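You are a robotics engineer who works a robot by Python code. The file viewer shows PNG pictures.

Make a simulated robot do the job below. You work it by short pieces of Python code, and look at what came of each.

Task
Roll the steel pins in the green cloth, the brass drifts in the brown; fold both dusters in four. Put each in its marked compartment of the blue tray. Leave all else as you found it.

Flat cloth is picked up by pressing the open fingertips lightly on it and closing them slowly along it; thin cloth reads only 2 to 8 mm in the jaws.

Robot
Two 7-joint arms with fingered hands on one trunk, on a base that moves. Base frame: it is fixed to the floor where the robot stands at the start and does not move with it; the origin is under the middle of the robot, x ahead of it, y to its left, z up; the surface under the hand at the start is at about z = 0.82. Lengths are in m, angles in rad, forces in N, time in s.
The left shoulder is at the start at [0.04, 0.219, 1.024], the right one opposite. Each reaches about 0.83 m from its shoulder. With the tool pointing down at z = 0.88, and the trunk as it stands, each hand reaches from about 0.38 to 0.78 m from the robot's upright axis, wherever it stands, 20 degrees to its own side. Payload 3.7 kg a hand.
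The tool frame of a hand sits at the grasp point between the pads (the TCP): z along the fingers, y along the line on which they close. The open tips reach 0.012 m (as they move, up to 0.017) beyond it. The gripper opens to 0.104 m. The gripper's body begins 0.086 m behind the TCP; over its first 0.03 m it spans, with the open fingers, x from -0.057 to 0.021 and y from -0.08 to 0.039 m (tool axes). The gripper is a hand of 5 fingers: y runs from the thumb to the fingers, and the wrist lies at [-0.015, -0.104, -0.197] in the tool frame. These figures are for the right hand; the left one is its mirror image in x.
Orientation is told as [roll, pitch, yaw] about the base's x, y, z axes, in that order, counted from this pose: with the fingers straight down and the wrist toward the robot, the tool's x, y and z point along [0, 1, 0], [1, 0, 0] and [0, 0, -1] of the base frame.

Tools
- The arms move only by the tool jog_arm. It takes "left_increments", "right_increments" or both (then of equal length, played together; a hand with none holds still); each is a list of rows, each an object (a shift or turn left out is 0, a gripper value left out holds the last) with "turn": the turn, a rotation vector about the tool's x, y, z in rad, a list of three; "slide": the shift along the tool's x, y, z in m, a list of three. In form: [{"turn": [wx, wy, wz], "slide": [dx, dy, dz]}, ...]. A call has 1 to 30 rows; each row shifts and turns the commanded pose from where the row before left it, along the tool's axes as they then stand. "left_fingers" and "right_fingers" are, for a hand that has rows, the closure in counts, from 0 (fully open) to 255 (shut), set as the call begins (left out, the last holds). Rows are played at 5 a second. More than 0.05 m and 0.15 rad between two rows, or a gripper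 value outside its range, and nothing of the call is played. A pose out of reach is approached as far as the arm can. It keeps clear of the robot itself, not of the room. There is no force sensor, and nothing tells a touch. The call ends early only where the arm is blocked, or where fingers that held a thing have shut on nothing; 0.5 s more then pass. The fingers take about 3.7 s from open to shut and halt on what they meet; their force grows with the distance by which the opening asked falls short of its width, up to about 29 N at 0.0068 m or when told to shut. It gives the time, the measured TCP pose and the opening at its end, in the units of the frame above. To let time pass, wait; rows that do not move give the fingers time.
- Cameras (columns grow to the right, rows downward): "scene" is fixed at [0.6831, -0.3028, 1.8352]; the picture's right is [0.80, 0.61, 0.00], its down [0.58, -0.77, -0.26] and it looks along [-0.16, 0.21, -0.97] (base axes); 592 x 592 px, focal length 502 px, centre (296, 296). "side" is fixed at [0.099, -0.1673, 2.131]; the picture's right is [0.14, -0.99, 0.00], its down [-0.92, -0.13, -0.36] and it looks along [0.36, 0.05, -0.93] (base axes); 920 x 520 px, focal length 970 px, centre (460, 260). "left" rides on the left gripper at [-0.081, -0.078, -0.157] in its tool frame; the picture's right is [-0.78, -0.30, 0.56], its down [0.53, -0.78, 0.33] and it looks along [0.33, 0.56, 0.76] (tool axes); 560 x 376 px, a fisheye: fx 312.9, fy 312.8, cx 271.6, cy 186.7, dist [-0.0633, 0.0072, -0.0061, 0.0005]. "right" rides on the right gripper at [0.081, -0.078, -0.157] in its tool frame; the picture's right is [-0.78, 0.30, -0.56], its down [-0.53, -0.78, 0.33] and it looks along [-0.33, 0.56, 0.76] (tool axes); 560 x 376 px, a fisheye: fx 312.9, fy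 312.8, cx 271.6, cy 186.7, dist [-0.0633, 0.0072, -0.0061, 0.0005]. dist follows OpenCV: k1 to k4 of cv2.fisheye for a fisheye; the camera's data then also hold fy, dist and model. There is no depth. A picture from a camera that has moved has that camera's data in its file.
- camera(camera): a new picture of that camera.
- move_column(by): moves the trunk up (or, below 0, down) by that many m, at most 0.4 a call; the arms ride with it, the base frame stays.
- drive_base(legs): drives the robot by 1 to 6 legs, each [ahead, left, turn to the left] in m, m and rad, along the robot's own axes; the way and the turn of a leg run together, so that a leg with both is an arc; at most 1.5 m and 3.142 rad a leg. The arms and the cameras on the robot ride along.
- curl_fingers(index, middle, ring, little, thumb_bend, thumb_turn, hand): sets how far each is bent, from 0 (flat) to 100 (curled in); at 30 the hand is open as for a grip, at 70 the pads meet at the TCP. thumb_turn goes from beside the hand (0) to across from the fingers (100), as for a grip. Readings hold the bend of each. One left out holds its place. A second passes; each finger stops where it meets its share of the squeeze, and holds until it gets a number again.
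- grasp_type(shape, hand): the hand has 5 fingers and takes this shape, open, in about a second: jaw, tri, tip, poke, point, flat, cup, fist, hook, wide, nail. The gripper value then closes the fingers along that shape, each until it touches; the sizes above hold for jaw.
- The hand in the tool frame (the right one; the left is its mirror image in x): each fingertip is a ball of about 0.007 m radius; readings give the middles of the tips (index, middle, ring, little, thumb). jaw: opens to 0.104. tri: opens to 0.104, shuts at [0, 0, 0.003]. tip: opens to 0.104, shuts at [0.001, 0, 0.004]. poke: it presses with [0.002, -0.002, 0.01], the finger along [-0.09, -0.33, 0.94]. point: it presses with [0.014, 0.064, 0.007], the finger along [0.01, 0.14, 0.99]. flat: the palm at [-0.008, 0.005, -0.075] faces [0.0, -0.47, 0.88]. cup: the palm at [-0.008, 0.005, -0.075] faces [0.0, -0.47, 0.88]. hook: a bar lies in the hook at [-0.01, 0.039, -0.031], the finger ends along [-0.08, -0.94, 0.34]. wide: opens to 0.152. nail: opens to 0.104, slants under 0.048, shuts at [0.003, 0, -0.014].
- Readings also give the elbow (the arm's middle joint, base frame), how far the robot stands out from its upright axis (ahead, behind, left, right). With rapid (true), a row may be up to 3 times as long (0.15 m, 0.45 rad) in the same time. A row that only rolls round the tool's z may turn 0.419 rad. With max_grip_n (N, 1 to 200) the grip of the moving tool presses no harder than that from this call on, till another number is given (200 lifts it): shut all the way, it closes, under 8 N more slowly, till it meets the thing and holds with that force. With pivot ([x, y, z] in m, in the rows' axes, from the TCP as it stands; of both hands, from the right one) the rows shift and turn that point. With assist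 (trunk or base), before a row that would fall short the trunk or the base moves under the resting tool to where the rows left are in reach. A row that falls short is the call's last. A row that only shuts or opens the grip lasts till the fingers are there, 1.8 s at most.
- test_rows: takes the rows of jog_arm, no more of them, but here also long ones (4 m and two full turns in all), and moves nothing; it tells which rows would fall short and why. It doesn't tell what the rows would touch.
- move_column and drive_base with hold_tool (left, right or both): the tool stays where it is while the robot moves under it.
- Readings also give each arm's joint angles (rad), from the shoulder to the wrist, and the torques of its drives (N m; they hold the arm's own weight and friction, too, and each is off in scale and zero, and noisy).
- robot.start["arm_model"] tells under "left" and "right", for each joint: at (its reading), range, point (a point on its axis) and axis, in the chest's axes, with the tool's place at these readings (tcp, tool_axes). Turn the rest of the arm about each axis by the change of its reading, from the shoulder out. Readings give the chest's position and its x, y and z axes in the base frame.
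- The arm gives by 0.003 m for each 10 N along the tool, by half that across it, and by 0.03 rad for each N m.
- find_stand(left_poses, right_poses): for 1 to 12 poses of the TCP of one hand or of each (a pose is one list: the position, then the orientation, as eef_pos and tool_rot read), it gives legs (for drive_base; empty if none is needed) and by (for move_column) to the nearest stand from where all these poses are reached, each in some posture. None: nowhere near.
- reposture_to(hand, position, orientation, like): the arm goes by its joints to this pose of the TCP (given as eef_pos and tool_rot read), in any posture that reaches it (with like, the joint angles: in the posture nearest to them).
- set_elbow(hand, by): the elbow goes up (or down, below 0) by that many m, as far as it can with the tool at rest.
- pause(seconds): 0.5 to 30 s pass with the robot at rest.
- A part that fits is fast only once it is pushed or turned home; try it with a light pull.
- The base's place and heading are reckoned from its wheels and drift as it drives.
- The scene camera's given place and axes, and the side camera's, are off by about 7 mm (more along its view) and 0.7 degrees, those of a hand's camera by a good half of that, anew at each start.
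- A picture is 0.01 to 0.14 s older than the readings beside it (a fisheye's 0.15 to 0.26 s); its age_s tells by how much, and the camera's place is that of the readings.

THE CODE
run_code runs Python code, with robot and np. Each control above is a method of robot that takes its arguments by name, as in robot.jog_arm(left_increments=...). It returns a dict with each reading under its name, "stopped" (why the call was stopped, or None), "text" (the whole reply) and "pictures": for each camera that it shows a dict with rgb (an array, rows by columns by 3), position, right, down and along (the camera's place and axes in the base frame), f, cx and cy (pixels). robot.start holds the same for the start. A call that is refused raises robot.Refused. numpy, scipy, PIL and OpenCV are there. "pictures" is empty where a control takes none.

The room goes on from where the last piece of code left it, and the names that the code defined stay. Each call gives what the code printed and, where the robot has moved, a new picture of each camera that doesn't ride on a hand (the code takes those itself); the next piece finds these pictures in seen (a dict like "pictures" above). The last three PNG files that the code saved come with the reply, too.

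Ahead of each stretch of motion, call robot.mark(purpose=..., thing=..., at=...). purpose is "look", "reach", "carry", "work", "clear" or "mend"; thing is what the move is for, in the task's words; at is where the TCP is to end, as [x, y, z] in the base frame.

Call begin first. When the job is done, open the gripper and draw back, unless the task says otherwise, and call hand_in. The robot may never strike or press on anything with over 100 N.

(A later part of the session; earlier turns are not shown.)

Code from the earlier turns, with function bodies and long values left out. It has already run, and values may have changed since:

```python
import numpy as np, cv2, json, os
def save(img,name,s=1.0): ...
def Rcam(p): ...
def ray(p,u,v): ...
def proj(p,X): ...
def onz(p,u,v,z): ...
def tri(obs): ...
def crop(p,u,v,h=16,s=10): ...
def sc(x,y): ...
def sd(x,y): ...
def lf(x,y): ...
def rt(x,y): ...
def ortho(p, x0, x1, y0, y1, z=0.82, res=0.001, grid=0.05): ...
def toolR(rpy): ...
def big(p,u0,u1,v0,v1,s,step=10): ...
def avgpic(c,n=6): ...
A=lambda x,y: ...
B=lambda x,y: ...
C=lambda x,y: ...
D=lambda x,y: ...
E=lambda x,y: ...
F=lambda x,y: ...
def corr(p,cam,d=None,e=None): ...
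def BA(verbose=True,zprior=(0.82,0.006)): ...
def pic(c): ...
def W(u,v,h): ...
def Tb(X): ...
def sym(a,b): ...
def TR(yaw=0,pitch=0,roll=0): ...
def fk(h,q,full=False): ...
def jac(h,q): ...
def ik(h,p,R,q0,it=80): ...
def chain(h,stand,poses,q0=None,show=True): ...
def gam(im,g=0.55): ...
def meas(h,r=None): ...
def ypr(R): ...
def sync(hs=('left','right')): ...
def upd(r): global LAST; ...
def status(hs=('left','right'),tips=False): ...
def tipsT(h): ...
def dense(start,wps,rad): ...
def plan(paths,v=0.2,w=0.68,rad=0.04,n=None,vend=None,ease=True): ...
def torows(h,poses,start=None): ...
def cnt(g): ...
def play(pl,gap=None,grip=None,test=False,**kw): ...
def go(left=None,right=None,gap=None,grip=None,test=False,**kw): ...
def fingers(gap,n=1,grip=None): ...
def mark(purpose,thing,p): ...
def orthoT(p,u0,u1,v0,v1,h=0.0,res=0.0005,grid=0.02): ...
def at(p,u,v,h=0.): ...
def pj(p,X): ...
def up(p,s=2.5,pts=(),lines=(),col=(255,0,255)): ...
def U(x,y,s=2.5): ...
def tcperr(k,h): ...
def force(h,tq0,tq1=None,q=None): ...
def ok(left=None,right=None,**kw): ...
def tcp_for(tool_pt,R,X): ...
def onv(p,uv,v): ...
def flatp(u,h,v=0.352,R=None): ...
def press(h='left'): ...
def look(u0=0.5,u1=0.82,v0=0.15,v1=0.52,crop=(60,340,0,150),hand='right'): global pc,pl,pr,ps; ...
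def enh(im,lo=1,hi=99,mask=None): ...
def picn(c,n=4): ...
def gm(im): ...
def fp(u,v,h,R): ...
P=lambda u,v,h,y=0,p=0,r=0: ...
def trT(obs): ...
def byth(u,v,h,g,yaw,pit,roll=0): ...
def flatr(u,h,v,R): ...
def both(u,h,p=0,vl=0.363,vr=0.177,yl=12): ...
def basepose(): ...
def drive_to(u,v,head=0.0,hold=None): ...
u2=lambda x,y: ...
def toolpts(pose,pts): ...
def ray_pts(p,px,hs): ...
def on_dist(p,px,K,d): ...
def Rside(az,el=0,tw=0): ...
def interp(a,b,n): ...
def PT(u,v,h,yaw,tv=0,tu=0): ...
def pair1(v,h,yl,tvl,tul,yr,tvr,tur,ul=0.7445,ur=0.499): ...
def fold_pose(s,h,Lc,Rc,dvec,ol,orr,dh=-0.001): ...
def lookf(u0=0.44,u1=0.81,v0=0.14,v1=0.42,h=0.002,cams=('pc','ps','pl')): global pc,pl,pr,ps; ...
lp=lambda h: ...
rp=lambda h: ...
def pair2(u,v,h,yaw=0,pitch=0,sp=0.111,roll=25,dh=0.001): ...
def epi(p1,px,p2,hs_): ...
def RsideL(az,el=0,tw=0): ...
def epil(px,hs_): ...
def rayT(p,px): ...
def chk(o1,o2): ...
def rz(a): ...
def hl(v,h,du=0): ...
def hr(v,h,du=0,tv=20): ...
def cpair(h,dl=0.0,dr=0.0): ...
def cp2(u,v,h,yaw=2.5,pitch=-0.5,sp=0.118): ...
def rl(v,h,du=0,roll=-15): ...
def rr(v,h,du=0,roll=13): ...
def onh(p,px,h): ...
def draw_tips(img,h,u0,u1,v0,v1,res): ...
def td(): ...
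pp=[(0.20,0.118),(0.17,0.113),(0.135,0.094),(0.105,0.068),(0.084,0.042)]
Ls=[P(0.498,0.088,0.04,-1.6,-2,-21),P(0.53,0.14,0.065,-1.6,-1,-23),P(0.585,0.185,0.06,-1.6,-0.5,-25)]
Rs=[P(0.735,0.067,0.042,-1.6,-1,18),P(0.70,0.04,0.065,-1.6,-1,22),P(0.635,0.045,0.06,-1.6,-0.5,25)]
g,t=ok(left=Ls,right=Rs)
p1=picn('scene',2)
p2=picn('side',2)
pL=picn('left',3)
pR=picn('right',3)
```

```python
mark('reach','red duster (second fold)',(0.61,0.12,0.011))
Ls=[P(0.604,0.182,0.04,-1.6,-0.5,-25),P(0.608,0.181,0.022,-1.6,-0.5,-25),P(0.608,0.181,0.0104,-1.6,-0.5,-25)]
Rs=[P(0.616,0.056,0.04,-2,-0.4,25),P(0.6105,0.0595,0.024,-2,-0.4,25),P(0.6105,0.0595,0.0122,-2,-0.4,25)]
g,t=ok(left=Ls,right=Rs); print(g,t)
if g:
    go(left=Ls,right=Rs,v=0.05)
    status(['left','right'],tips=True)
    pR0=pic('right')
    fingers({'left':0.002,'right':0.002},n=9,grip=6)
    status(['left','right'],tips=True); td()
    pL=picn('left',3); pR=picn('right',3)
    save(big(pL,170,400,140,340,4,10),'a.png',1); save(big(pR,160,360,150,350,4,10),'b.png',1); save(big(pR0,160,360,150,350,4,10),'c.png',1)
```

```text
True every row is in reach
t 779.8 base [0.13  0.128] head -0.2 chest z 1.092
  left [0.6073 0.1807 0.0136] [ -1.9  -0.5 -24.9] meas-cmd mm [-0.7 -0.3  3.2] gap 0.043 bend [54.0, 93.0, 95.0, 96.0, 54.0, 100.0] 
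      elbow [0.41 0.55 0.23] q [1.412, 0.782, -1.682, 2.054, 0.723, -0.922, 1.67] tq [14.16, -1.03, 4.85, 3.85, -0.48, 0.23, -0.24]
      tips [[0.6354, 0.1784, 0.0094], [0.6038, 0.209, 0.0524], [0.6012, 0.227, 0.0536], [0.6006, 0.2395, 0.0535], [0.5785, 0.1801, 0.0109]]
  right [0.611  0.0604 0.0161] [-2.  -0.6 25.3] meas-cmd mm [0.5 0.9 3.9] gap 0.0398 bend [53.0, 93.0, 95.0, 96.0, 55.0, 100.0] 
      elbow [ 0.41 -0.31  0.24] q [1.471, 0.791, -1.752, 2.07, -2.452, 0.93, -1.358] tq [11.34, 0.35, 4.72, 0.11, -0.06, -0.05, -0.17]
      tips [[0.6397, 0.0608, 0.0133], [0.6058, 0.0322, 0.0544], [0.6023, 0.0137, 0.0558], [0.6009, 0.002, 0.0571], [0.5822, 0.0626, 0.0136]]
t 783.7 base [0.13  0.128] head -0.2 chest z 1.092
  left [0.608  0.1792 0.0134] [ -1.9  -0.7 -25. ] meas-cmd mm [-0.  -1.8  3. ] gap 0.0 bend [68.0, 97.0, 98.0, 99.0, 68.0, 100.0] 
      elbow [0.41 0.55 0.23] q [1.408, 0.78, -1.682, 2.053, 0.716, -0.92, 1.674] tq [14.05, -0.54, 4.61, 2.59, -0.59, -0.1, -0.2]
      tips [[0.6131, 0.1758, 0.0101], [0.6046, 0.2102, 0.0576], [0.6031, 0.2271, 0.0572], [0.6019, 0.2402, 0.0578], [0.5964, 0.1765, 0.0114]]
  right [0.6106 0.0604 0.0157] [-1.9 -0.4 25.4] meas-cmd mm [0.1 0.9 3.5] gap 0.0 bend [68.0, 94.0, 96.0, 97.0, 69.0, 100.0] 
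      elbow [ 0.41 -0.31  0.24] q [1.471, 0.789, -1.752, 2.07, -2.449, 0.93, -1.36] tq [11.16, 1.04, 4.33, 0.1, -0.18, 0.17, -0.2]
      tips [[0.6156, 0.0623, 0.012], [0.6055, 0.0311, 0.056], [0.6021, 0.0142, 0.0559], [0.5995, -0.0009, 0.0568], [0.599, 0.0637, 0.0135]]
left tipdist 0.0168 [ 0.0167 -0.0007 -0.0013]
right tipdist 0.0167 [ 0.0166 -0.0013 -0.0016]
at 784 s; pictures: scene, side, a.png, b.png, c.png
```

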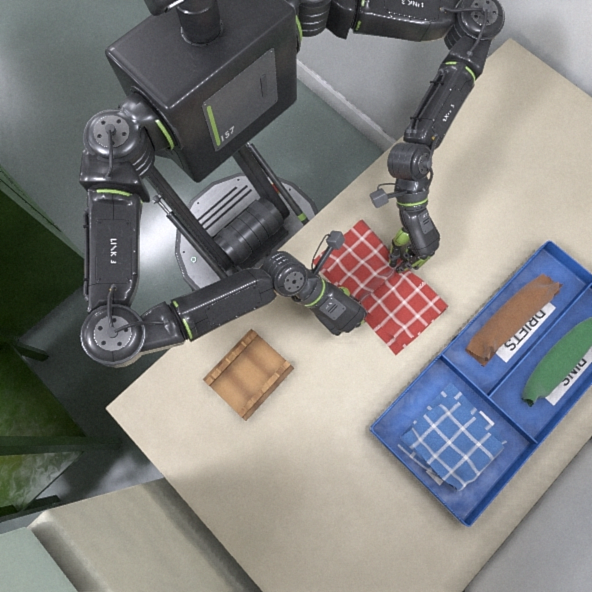

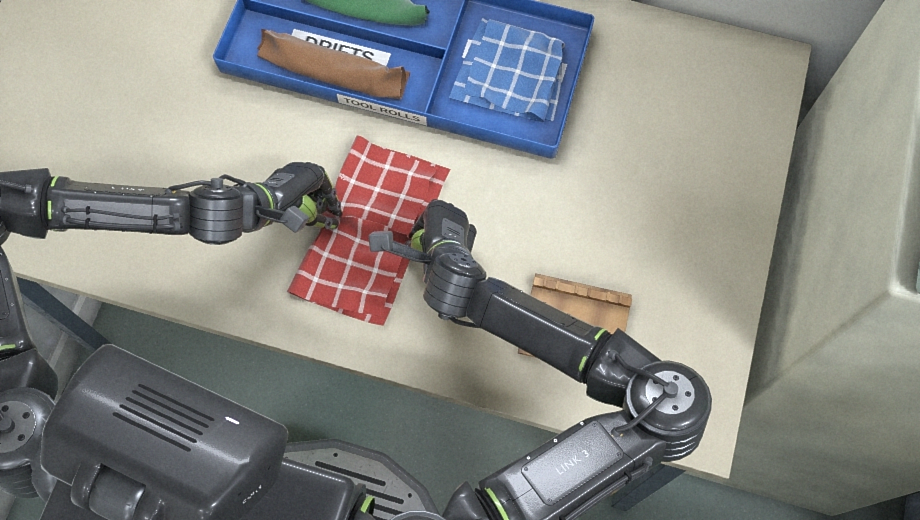

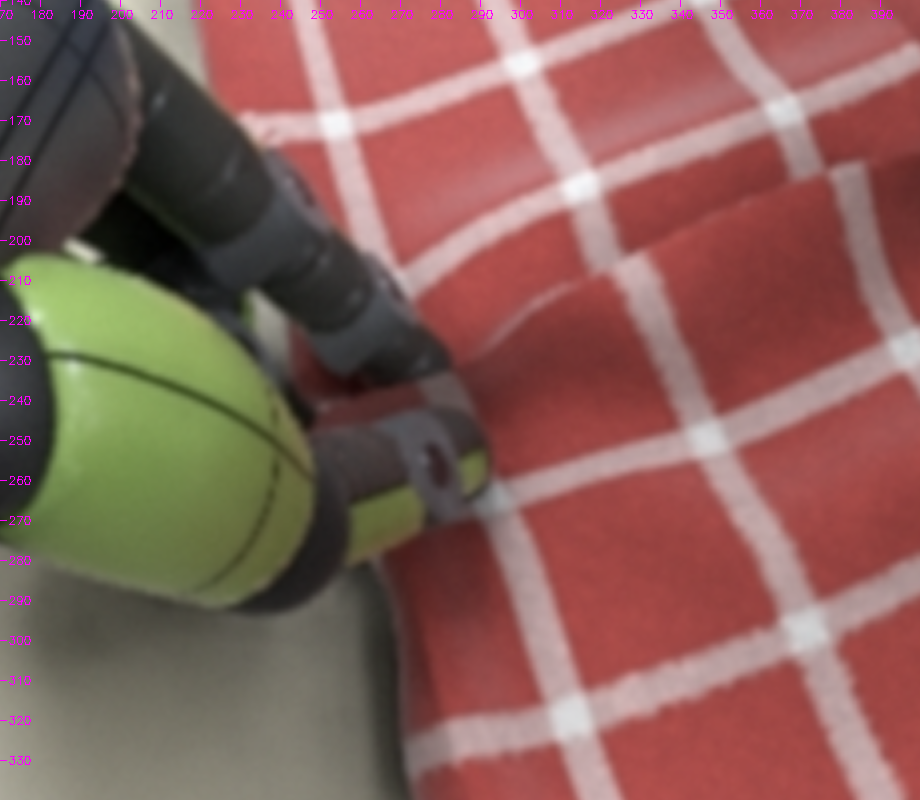

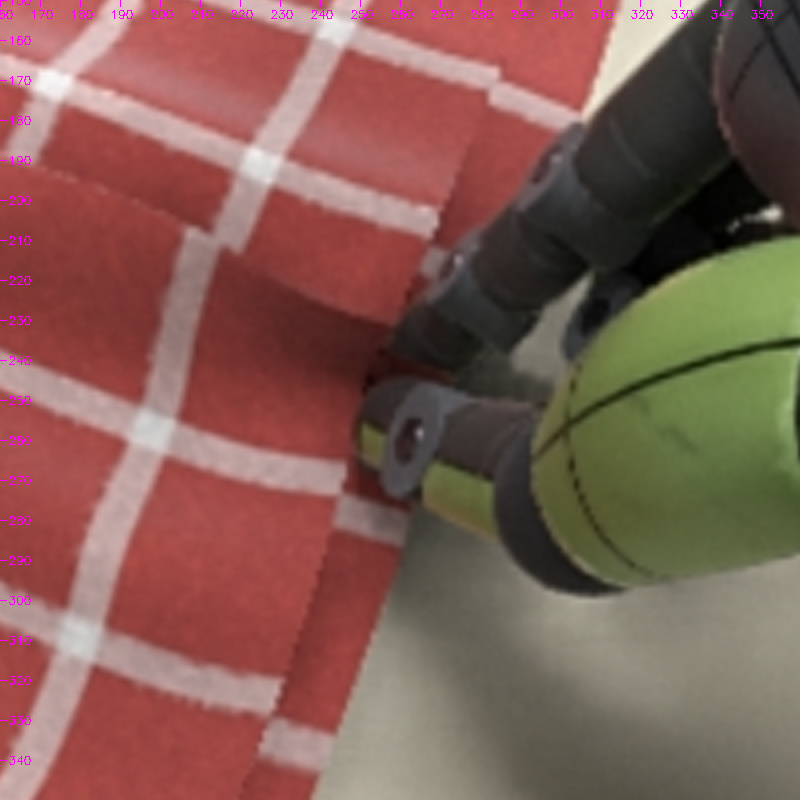

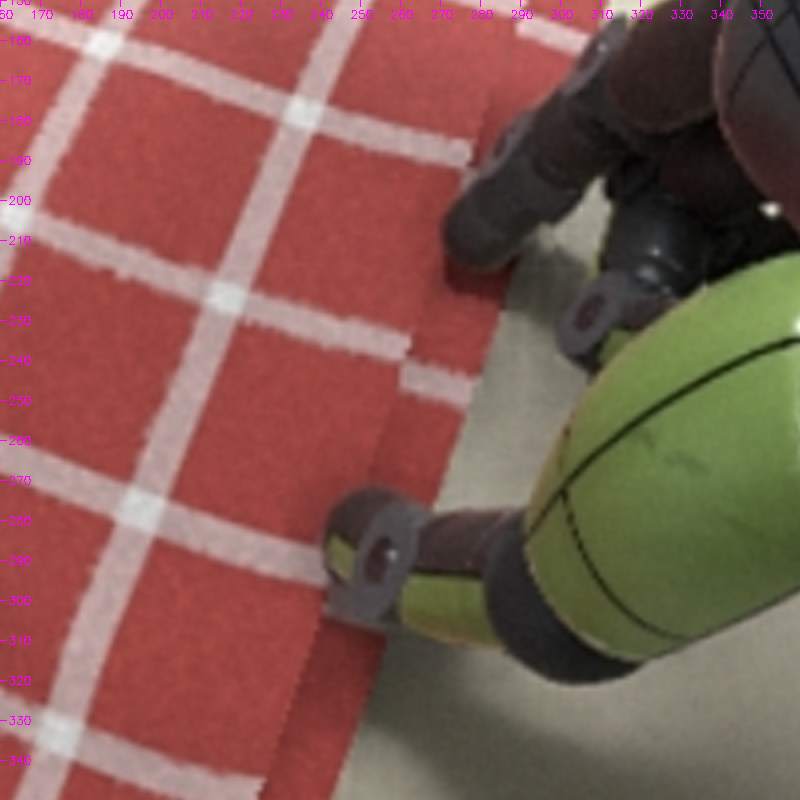

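```python
fingers({'left':0.0,'right':0.0},n=2,grip=10); td()
mark('work','red duster (second fold)',(0.61,0.12,0.075))
Ls=[P(0.608,0.1805,0.025,-1.6,-0.5,-25),P(0.608,0.180,0.05,-1.6,-0.5,-25),P(0.608,0.1795,0.075,-1.6,-0.5,-25)]
Rs=[P(0.6105,0.060,0.027,-2,-0.4,25),P(0.6105,0.0605,0.052,-2,-0.4,25),P(0.610,0.061,0.077,-2,-0.4,25)]
go(left=Ls,right=Rs,v=0.04)
status(['left','right']); td()
pL=picn('left',2); pR=picn('right',2)
save(pL['rgb'],'a.png',2); save(pR['rgb'],'b.png',2)
```

```text
left tipdist 0.0140 [ 0.0139 -0.0015 -0.0014]
right tipdist 0.0139 [ 0.0139  0.0002 -0.0008]
t 787.1 base [0.13  0.128] head -0.2 chest z 1.093
  left [0.609  0.1785 0.0747] [ -1.7  -0.6 -24.7] meas-cmd mm [ 1.  -1.  -0.3] gap 0.0 bend [68.0, 100.0, 100.0, 100.0, 69.0, 100.0] 
      elbow [0.41 0.55 0.27] q [1.545, 0.789, -1.63, 2.093, 0.901, -1.002, 1.62] tq [17.44, -1.12, 7.01, 3.01, -0.81, 0.56, -0.16]
  right [0.6105 0.0619 0.0773] [-1.9 -0.3 25.2] meas-cmd mm [0.5 0.9 0.3] gap 0.0 bend [68.0, 99.0, 100.0, 100.0, 70.0, 100.0] 
      elbow [ 0.41 -0.31  0.28] q [1.621, 0.799, -1.712, 2.112, -2.255, 0.998, -1.414] tq [13.88, -0.33, 6.97, -0.17, -0.64, -0.37, 0.0]
left tipdist 0.0136 [ 0.0133 -0.0027 -0.0003]
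right tipdist 0.0146 [ 0.0146 -0.0001  0.0008]
at 787 s; pictures: scene, side, a.png, b.png
```

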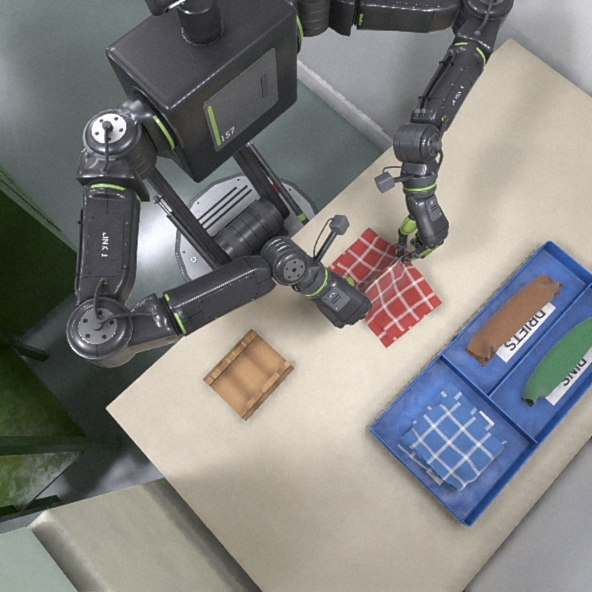

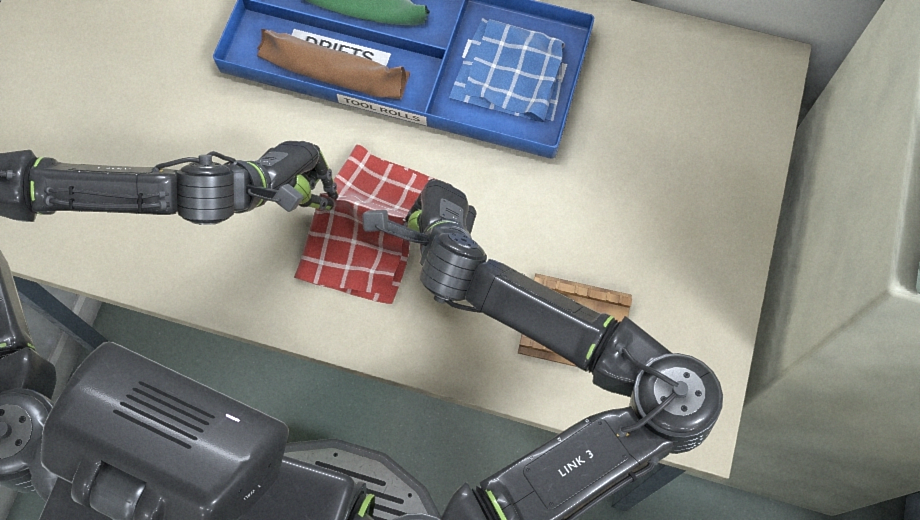

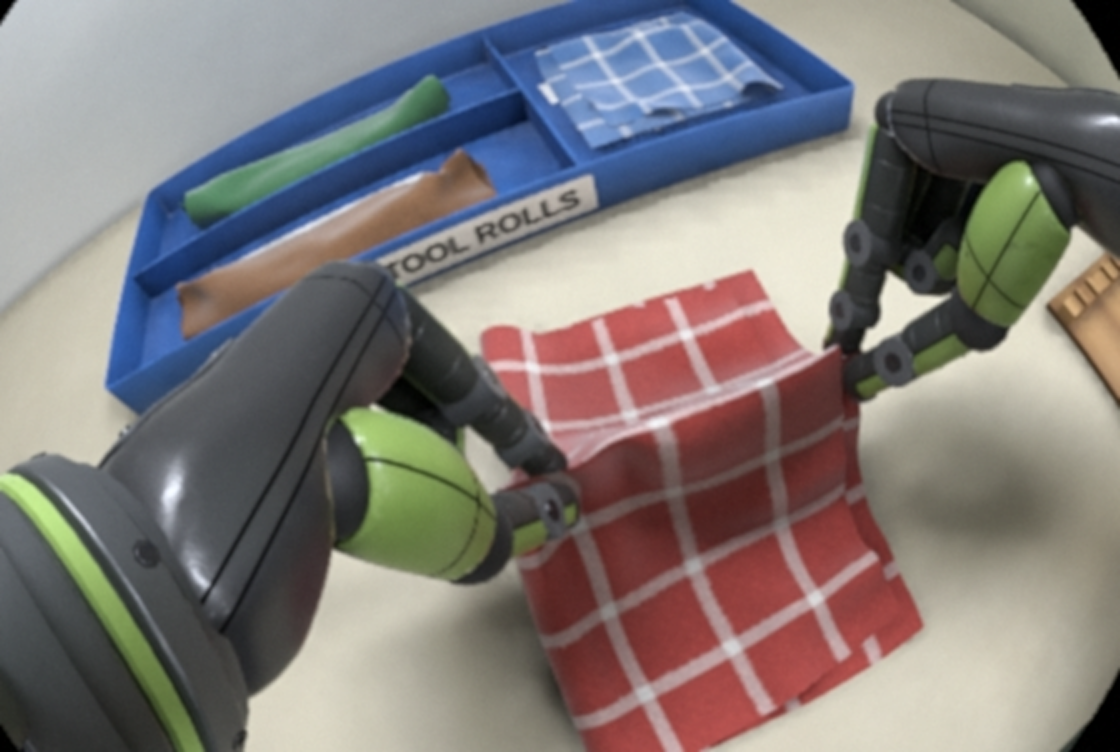

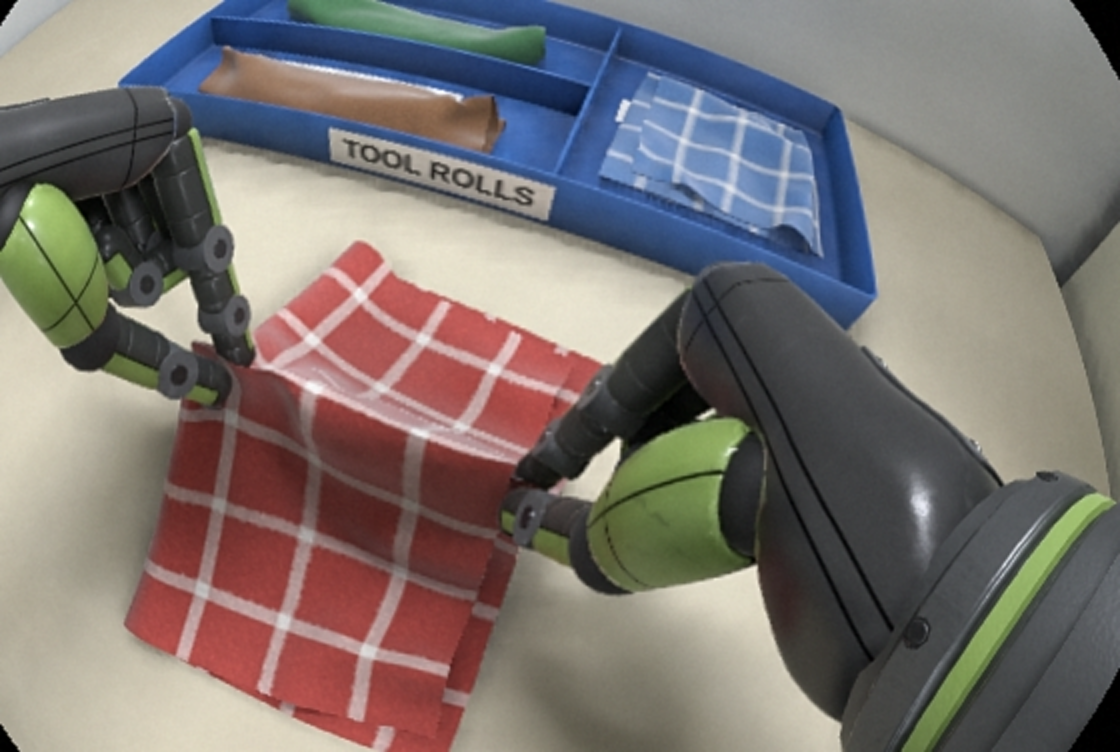

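```python
def cq(u,v,h,yaw=0.0,pitch=-0.5,sp=0.1175):
    a=np.radians(yaw); g=np.array([-np.sin(a),np.cos(a)])*sp/2
    return P(u+g[0]-0.0015,v+g[1],h,yaw,pitch,-25),P(u-g[0]+0.0015,v-g[1],h+0.002,yaw,pitch,25)
pp=[cq(0.609,0.120,0.11,-1.0),cq(0.609,0.118,0.145,-0.7),cq(0.610,0.115,0.168,-0.3)]
g,t=ok(left=[a for a,b in pp],right=[b for a,b in pp]); print(g,t)
if g:
    mark('work','red duster (second fold)',(0.61,0.115,0.168))
    go(left=[a for a,b in pp],right=[b for a,b in pp],v=0.06)
    status(['left','right']); td()
    pL=picn('left',2); pR=picn('right',2)
    save(pL['rgb'],'a.png',2); save(pR['rgb'],'b.png',2)
pw=[cq(0.755,0.025,0.166,0,-1),cq(0.795,0.0,0.156,0,-2),cq(0.85,-0.009,0.134,0,-2),cq(0.90,-0.009,0.103,0,-2),cq(0.942,-0.009,0.071,0,-2),cq(0.975,-0.009,0.04,0,-2)]
_=chain('left',(0.268,0.05,1.093,0),[a for a,b in pw]); _=chain('right',(0.268,0.05,1.093,0),[b for a,b in pw])
```

```text
True every row is in reach
t 789.2 base [0.13  0.128] head -0.2 chest z 1.093
  left [0.6091 0.1728 0.1675] [ -0.3  -0.7 -25. ] meas-cmd mm [ 0.3 -0.9 -0.5] gap 0.0 bend [68.0, 100.0, 100.0, 100.0, 69.0, 100.0] 
      elbow [0.41 0.55 0.32] q [1.747, 0.761, -1.546, 2.077, 1.154, -1.124, 1.583] tq [18.11, -1.2, 7.19, 1.55, -0.87, 0.7, -0.2]
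  right [0.6115 0.0569 0.1701] [-0.1 -0.4 25. ] meas-cmd mm [0.3 0.6 0.1] gap 0.0 bend [68.0, 99.0, 100.0, 100.0, 70.0, 100.0] 
      elbow [ 0.4  -0.31  0.33] q [1.815, 0.819, -1.618, 2.079, -1.937, 1.068, -1.588] tq [13.14, -0.54, 7.18, -1.44, -0.66, -0.58, 0.01]
left tipdist 0.0136 [ 0.0134 -0.0024 -0.0003]
right tipdist 0.0146 [0.0146 0.0004 0.0009]
   left [0.754 0.084 0.166] err 0.000 margin 0.49 [ 1.68  0.7  -1.48  2.03  1.11 -1.17  1.58] elbow [0.56 0.46 0.3 ]
   left [0.794 0.059 0.156] err 0.000 margin 0.65 [ 1.6   0.58 -1.45  1.86  1.05 -1.15  1.52] elbow [0.58 0.43 0.29]
   left [0.848 0.05  0.134] err 0.000 margin 0.89 [ 1.52  0.48 -1.41  1.62  1.04 -1.08  1.37] elbow [0.6  0.4  0.26]
   left [0.899 0.05  0.103] err 0.000 margin 0.79 [ 1.44  0.39 -1.38  1.37  1.03 -0.99  1.2 ] elbow [0.61 0.37 0.24]
   left [0.94  0.05  0.071] err 0.000 margin 0.69 [ 1.38  0.29 -1.34  1.11  1.06 -0.9   1.02] elbow [0.61 0.34 0.22]
   left [0.974 0.05  0.04 ] err 0.000 margin 0.57 [ 1.34  0.17 -1.29  0.83  1.11 -0.81  0.83] elbow [0.62 0.3  0.21]
   right [ 0.756 -0.034  0.168] err 0.000 margin 0.46 [ 1.74  0.86 -1.56  2.05 -1.94  1.07 -1.68] elbow [ 0.52 -0.4   0.31]
   right [ 0.796 -0.059  0.158] err 0.000 margin 0.59 [ 1.68  0.88 -1.54  1.92 -1.92  1.   -1.83] elbow [ 0.52 -0.4   0.3 ]
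   right [ 0.851 -0.068  0.136] err 0.000 margin 0.83 [ 1.63  0.79 -1.56  1.69 -1.88  0.9  -1.99] elbow [ 0.54 -0.38  0.29]
   right [ 0.902 -0.068  0.105] err 0.000 margin 0.87 [ 1.58  0.68 -1.59  1.44 -1.83  0.81 -2.13] elbow [ 0.57 -0.35  0.28]
   right [ 0.943 -0.068  0.073] err 0.000 margin 0.70 [ 1.52  0.56 -1.59  1.19 -1.73  0.73 -2.3 ] elbow [ 0.58 -0.32  0.26]
   right [ 0.976 -0.068  0.042] err 0.000 margin 0.49 [ 1.45  0.44 -1.55  0.93 -1.64  0.69 -2.51] elbow [ 0.6  -0.29  0.24]
at 789 s; pictures: scene, side, a.png, b.png
```

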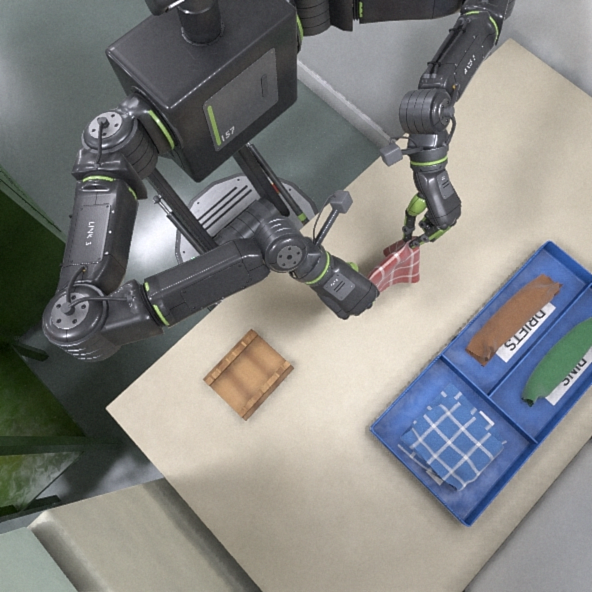

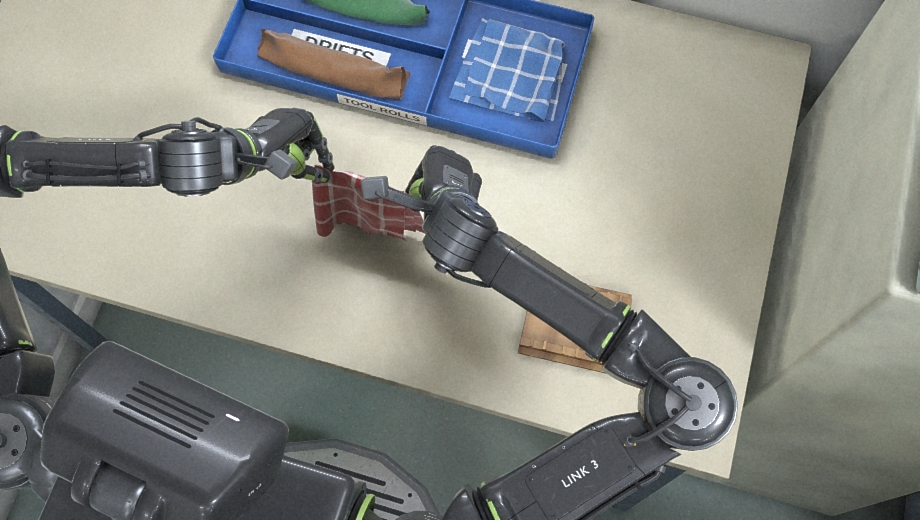

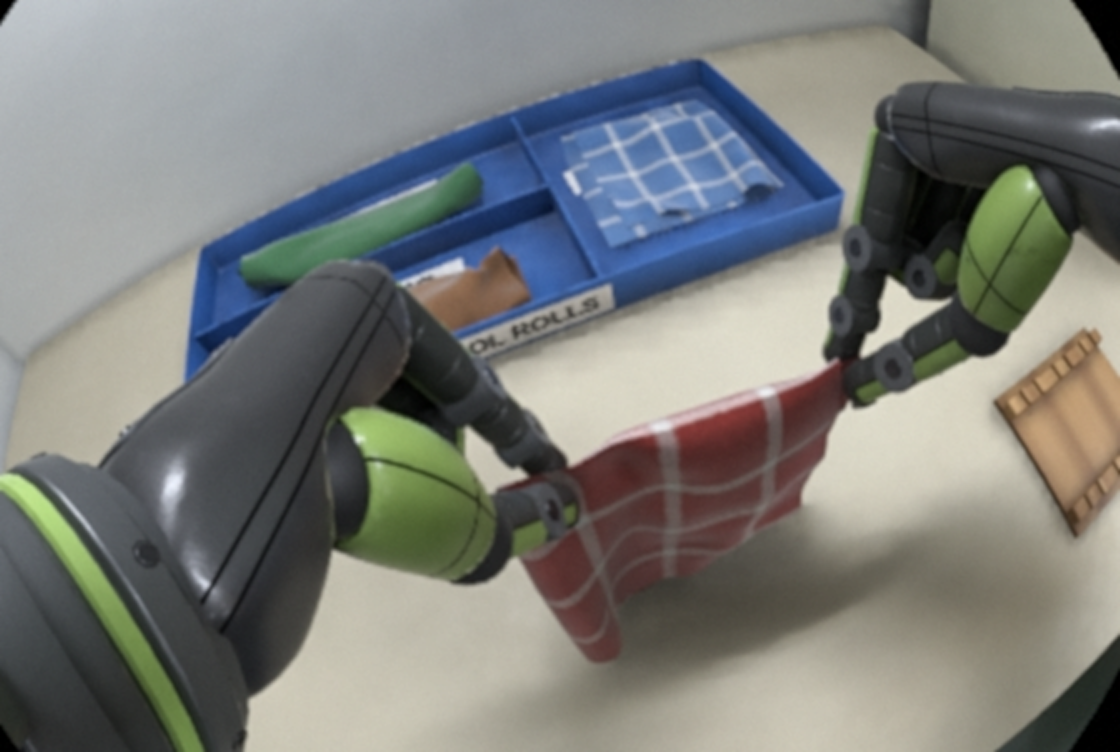

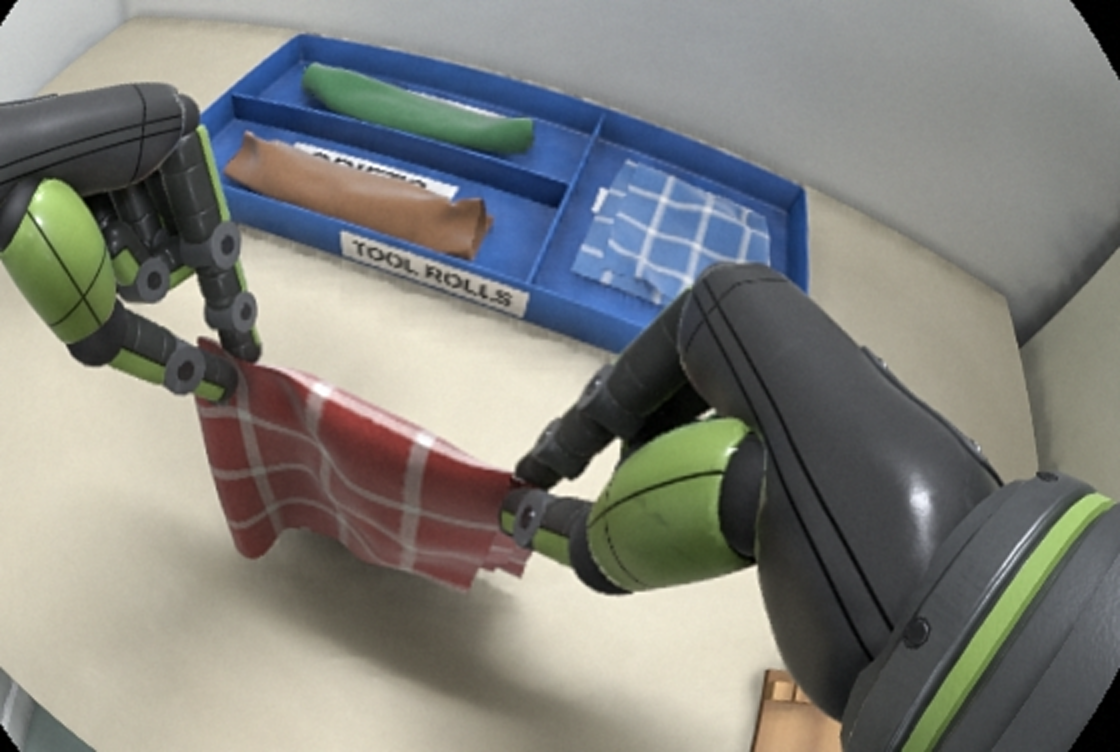

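```python
mark('carry','red duster',(0.748,0.037,0.168))
drive_to(0.268,0.05,0.0)
status(['left','right']); td()
p1=picn('scene',2); p2=picn('side',2); pL=picn('left',2); pR=picn('right',2)
save(np.hstack([orthoT(p1,0.70,1.08,-0.15,0.15,h=0.01,res=0.0005),orthoT(p2,0.70,1.08,-0.15,0.15,h=0.01,res=0.0005)]),'c.png',1)
save(np.hstack([orthoT(pL,0.70,1.08,-0.15,0.15,h=0.04,res=0.0005),orthoT(pR,0.70,1.08,-0.15,0.15,h=0.04,res=0.0005)]),'a.png',1)
```

```text
drive None [0.272 0.047 0.544]
t 791.5 base [0.272 0.047] head 0.5 chest z 1.093
  left [0.7484 0.0963 0.1676] [ -0.   -0.5 -24.9] meas-cmd mm [0. 0. 0.] gap 0.0 bend [68.0, 100.0, 100.0, 100.0, 69.0, 100.0] 
      elbow [0.55 0.47 0.32] q [1.749, 0.759, -1.545, 2.075, 1.161, -1.127, 1.581] tq [18.5, -1.21, 6.92, 2.2, -0.86, 0.64, -0.12]
  right [ 0.7517 -0.0188  0.1696] [ 0.1 -0.4 25. ] meas-cmd mm [0. 0. 0.] gap 0.0 bend [68.0, 99.0, 100.0, 100.0, 70.0, 100.0] 
      elbow [ 0.54 -0.39  0.33] q [1.815, 0.819, -1.618, 2.08, -1.939, 1.068, -1.587] tq [13.86, -0.28, 7.3, -1.28, -0.68, -0.41, 0.05]
left tipdist 0.0136 [ 0.0134 -0.0023 -0.0003]
right tipdist 0.0146 [0.0146 0.0005 0.0009]
at 792 s; pictures: scene, side, c.png, a.png
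```

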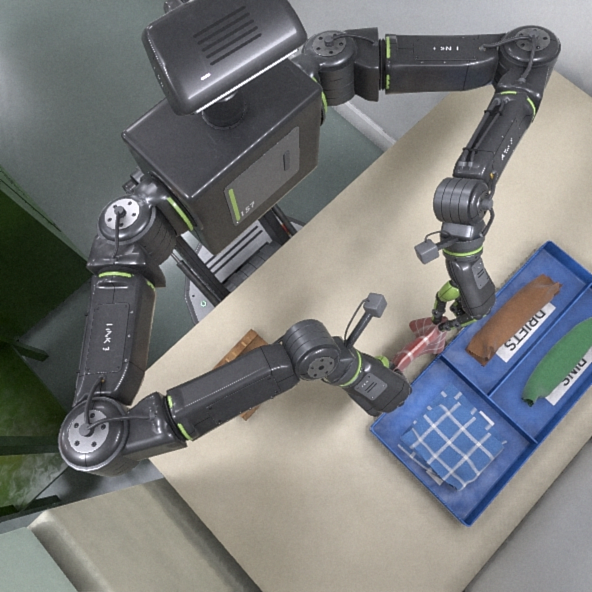

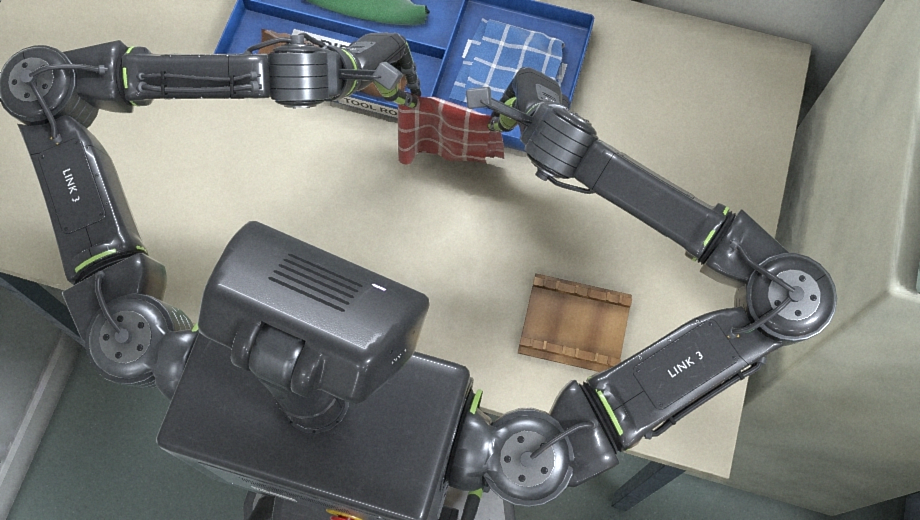

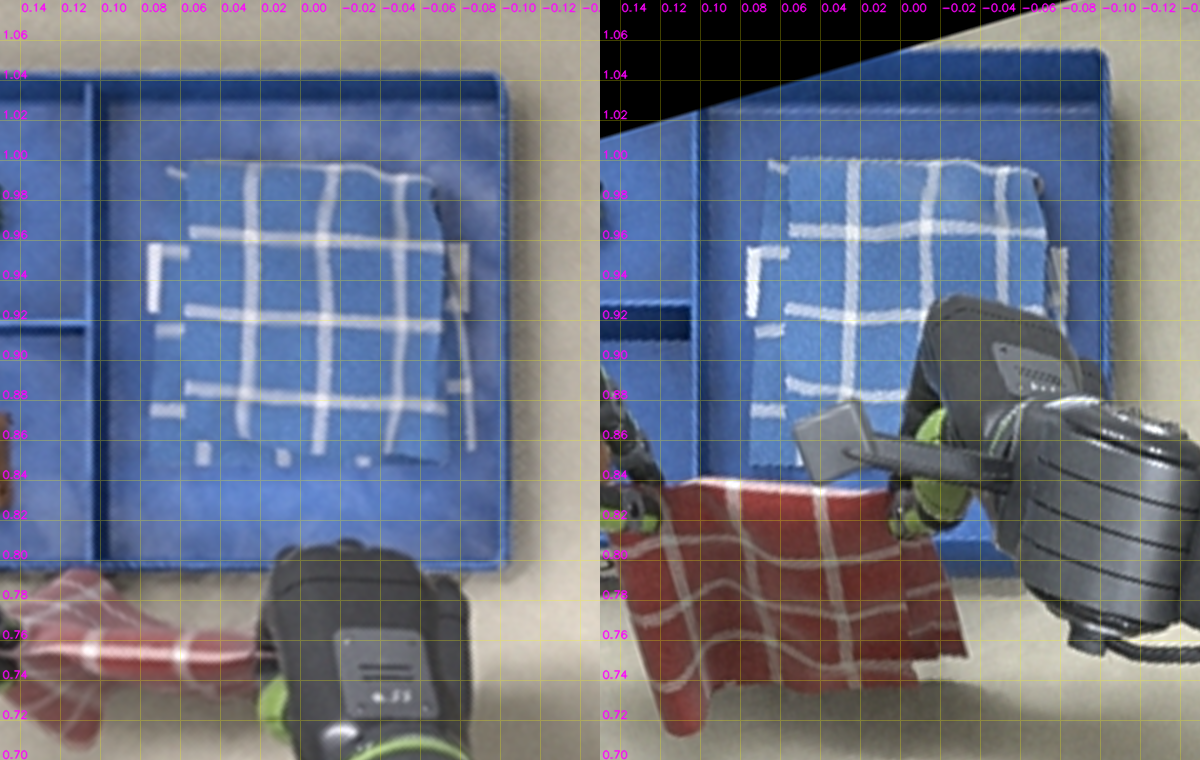

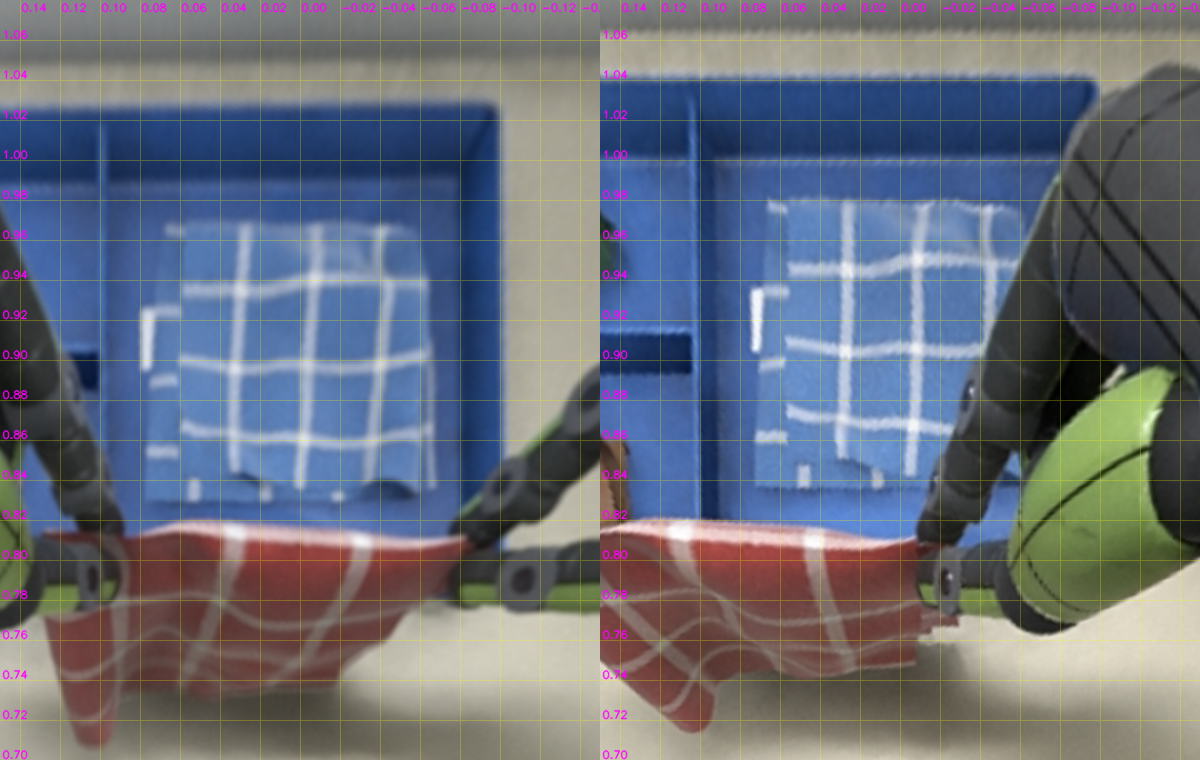

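```python
S=0.1155
pw=[cq(0.752,0.015,0.165,0,-0.8,S),cq(0.766,-0.006,0.159,0,-1.2,S),cq(0.80,-0.009,0.149,0,-2,S),cq(0.85,-0.009,0.131,0,-2,S),cq(0.895,-0.009,0.105,0,-2,S)]
g,t=ok(left=[a for a,b in pw],right=[b for a,b in pw]); print(g,t)
if g:
    mark('carry','red duster',(0.895,-0.009,0.105))
    go(left=[a for a,b in pw],right=[b for a,b in pw],v=0.07)
    status(['left','right']); td()
    p1=picn('scene',2); p2=picn('side',2); pL=picn('left',2); pR=picn('right',2)
    save(np.hstack([orthoT(p1,0.76,1.08,-0.15,0.15,h=0.02,res=0.0005),orthoT(p2,0.76,1.08,-0.15,0.15,h=0.02,res=0.0005)]),'c.png',1)
    save(pL['rgb'],'a.png',2); save(pR['rgb'],'b.png',2)
```

```text
True every row is in reach
t 797.0 base [0.272 0.047] head 0.5 chest z 1.094
  left [0.8945 0.0493 0.1044] [ -0.   -1.9 -25. ] meas-cmd mm [ 1.   0.5 -0.6] gap 0.0 bend [68.0, 100.0, 100.0, 100.0, 69.0, 100.0] 
      elbow [0.61 0.38 0.28] q [1.597, 0.431, -1.606, 1.433, 1.134, -0.876, 1.311] tq [22.74, -1.91, 7.92, 2.89, -0.57, 1.12, -0.19]
  right [ 0.8963 -0.0668  0.1066] [ 0.1 -2.1 25. ] meas-cmd mm [-0.2 -0.1 -0.4] gap 0.0 bend [68.0, 99.0, 100.0, 100.0, 70.0, 100.0] 
      elbow [ 0.57 -0.36  0.29] q [1.642, 0.707, -1.669, 1.517, -1.838, 0.778, -2.049] tq [17.03, 0.3, 7.59, -0.69, -0.29, -0.75, -0.02]
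left tipdist 0.0136 [ 0.0134 -0.0023 -0.    ]
right tipdist 0.0146 [0.0146 0.0005 0.0013]
at 797 s; pictures: scene, side, c.png, a.png, b.png
```

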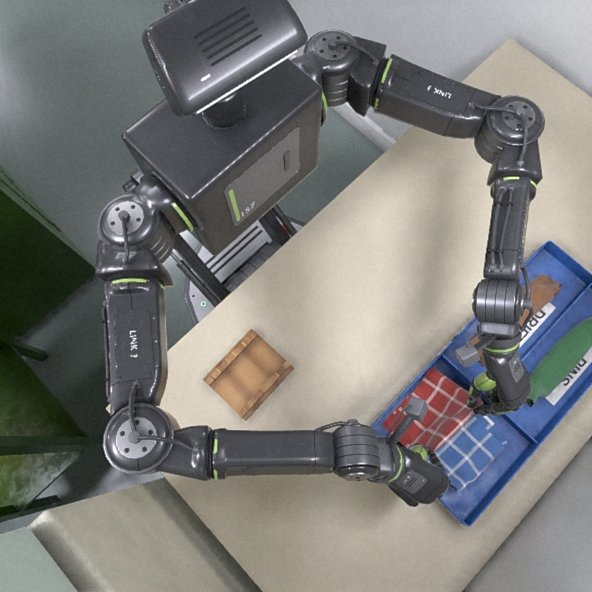

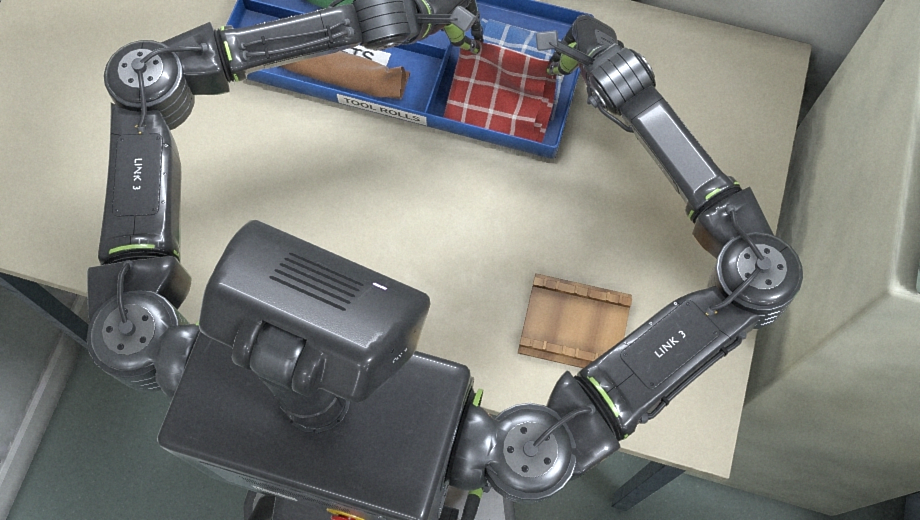

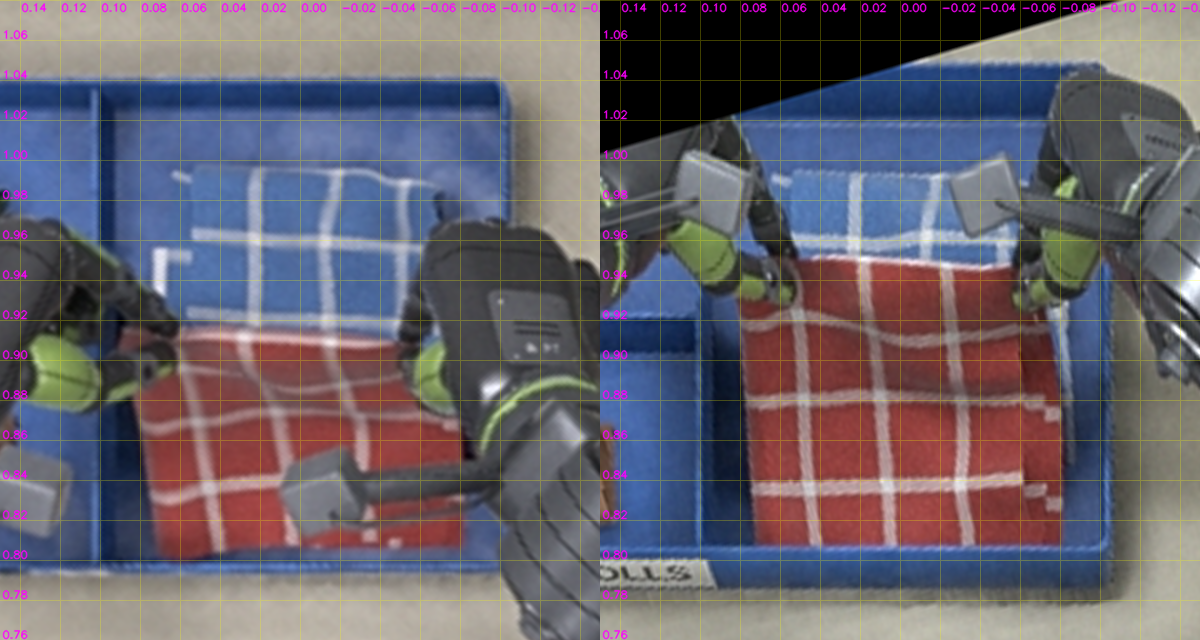

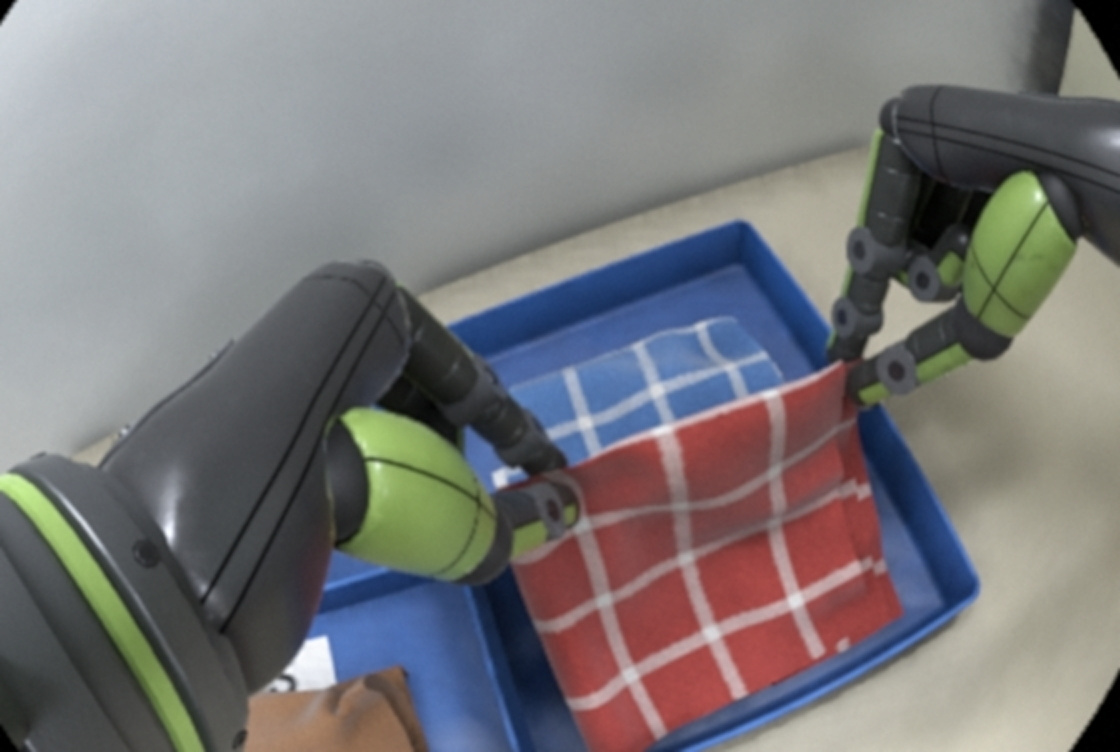

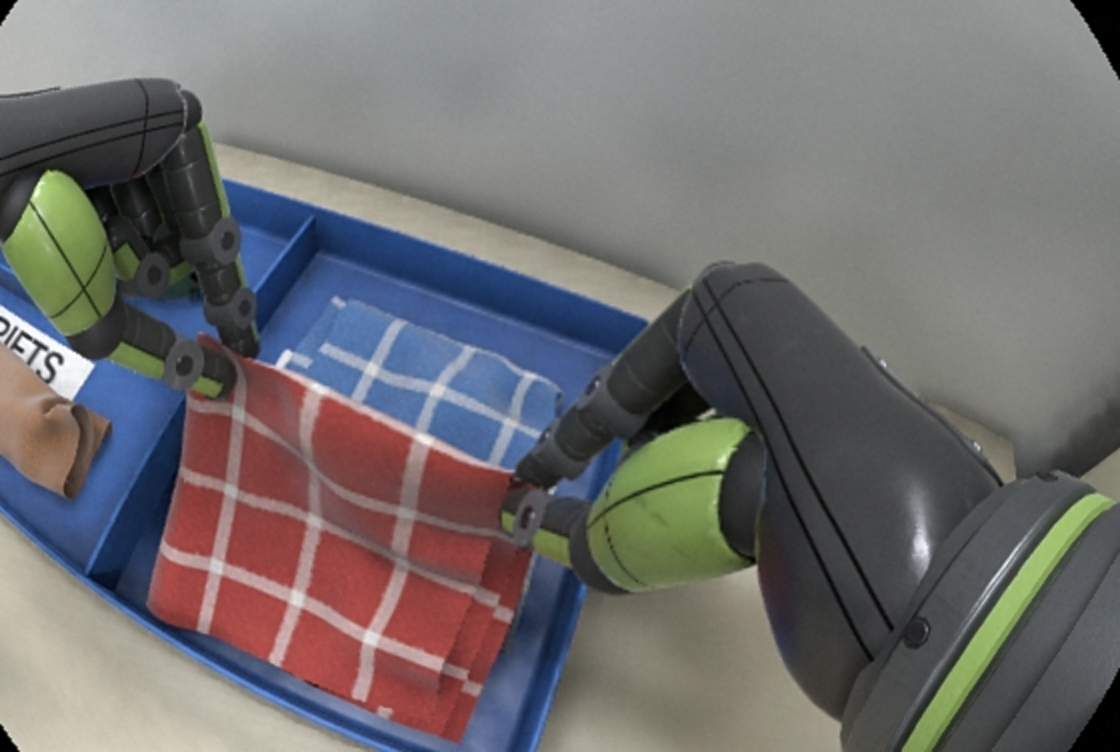

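```python
h1=chk((pL,(294,210.5)),(pR,(184.5,184.5))); h2=chk((pL,(366.5,182.5)),(pR,(254.5,205))); h3=chk((pL,(328,194)),(pR,(218,196)))
pw=[cq(0.93,-0.009,0.079,0,-4,S),cq(0.953,-0.009,0.056,0,-7,S),cq(0.967,-0.009,0.040,0,-10,S)]
g,t=ok(left=[a for a,b in pw],right=[b for a,b in pw]); print(g,t)
if g and max(h1[2],h2[2],h3[2])<0.027:
    mark('carry','red duster',(0.967,-0.009,0.04))
    go(left=[a for a,b in pw],right=[b for a,b in pw],v=0.05)
    status(['left','right'],tips=True); td()
    p1=picn('scene',2); p2=picn('side',2); pL=picn('left',2); pR=picn('right',2)
    save(np.hstack([orthoT(p1,0.76,1.08,-0.15,0.15,h=0.02,res=0.0005),orthoT(p2,0.76,1.08,-0.15,0.15,h=0.02,res=0.0005)]),'c.png',1)
    save(pL['rgb'],'a.png',2); save(pR['rgb'],'b.png',2)
```

```text
[0.9533 0.0248 0.0322] res [-0.7 -1.9] [-0.7  1.9]
[ 0.9474 -0.0452  0.0477] res [-1.4 -4.7] [-2.1  4.7]
[ 0.9544 -0.0101  0.0348] res [-0.4 -1. ] [-0.4  1. ]
True every row is in reach
at 797 s; pictures: scene, side
```

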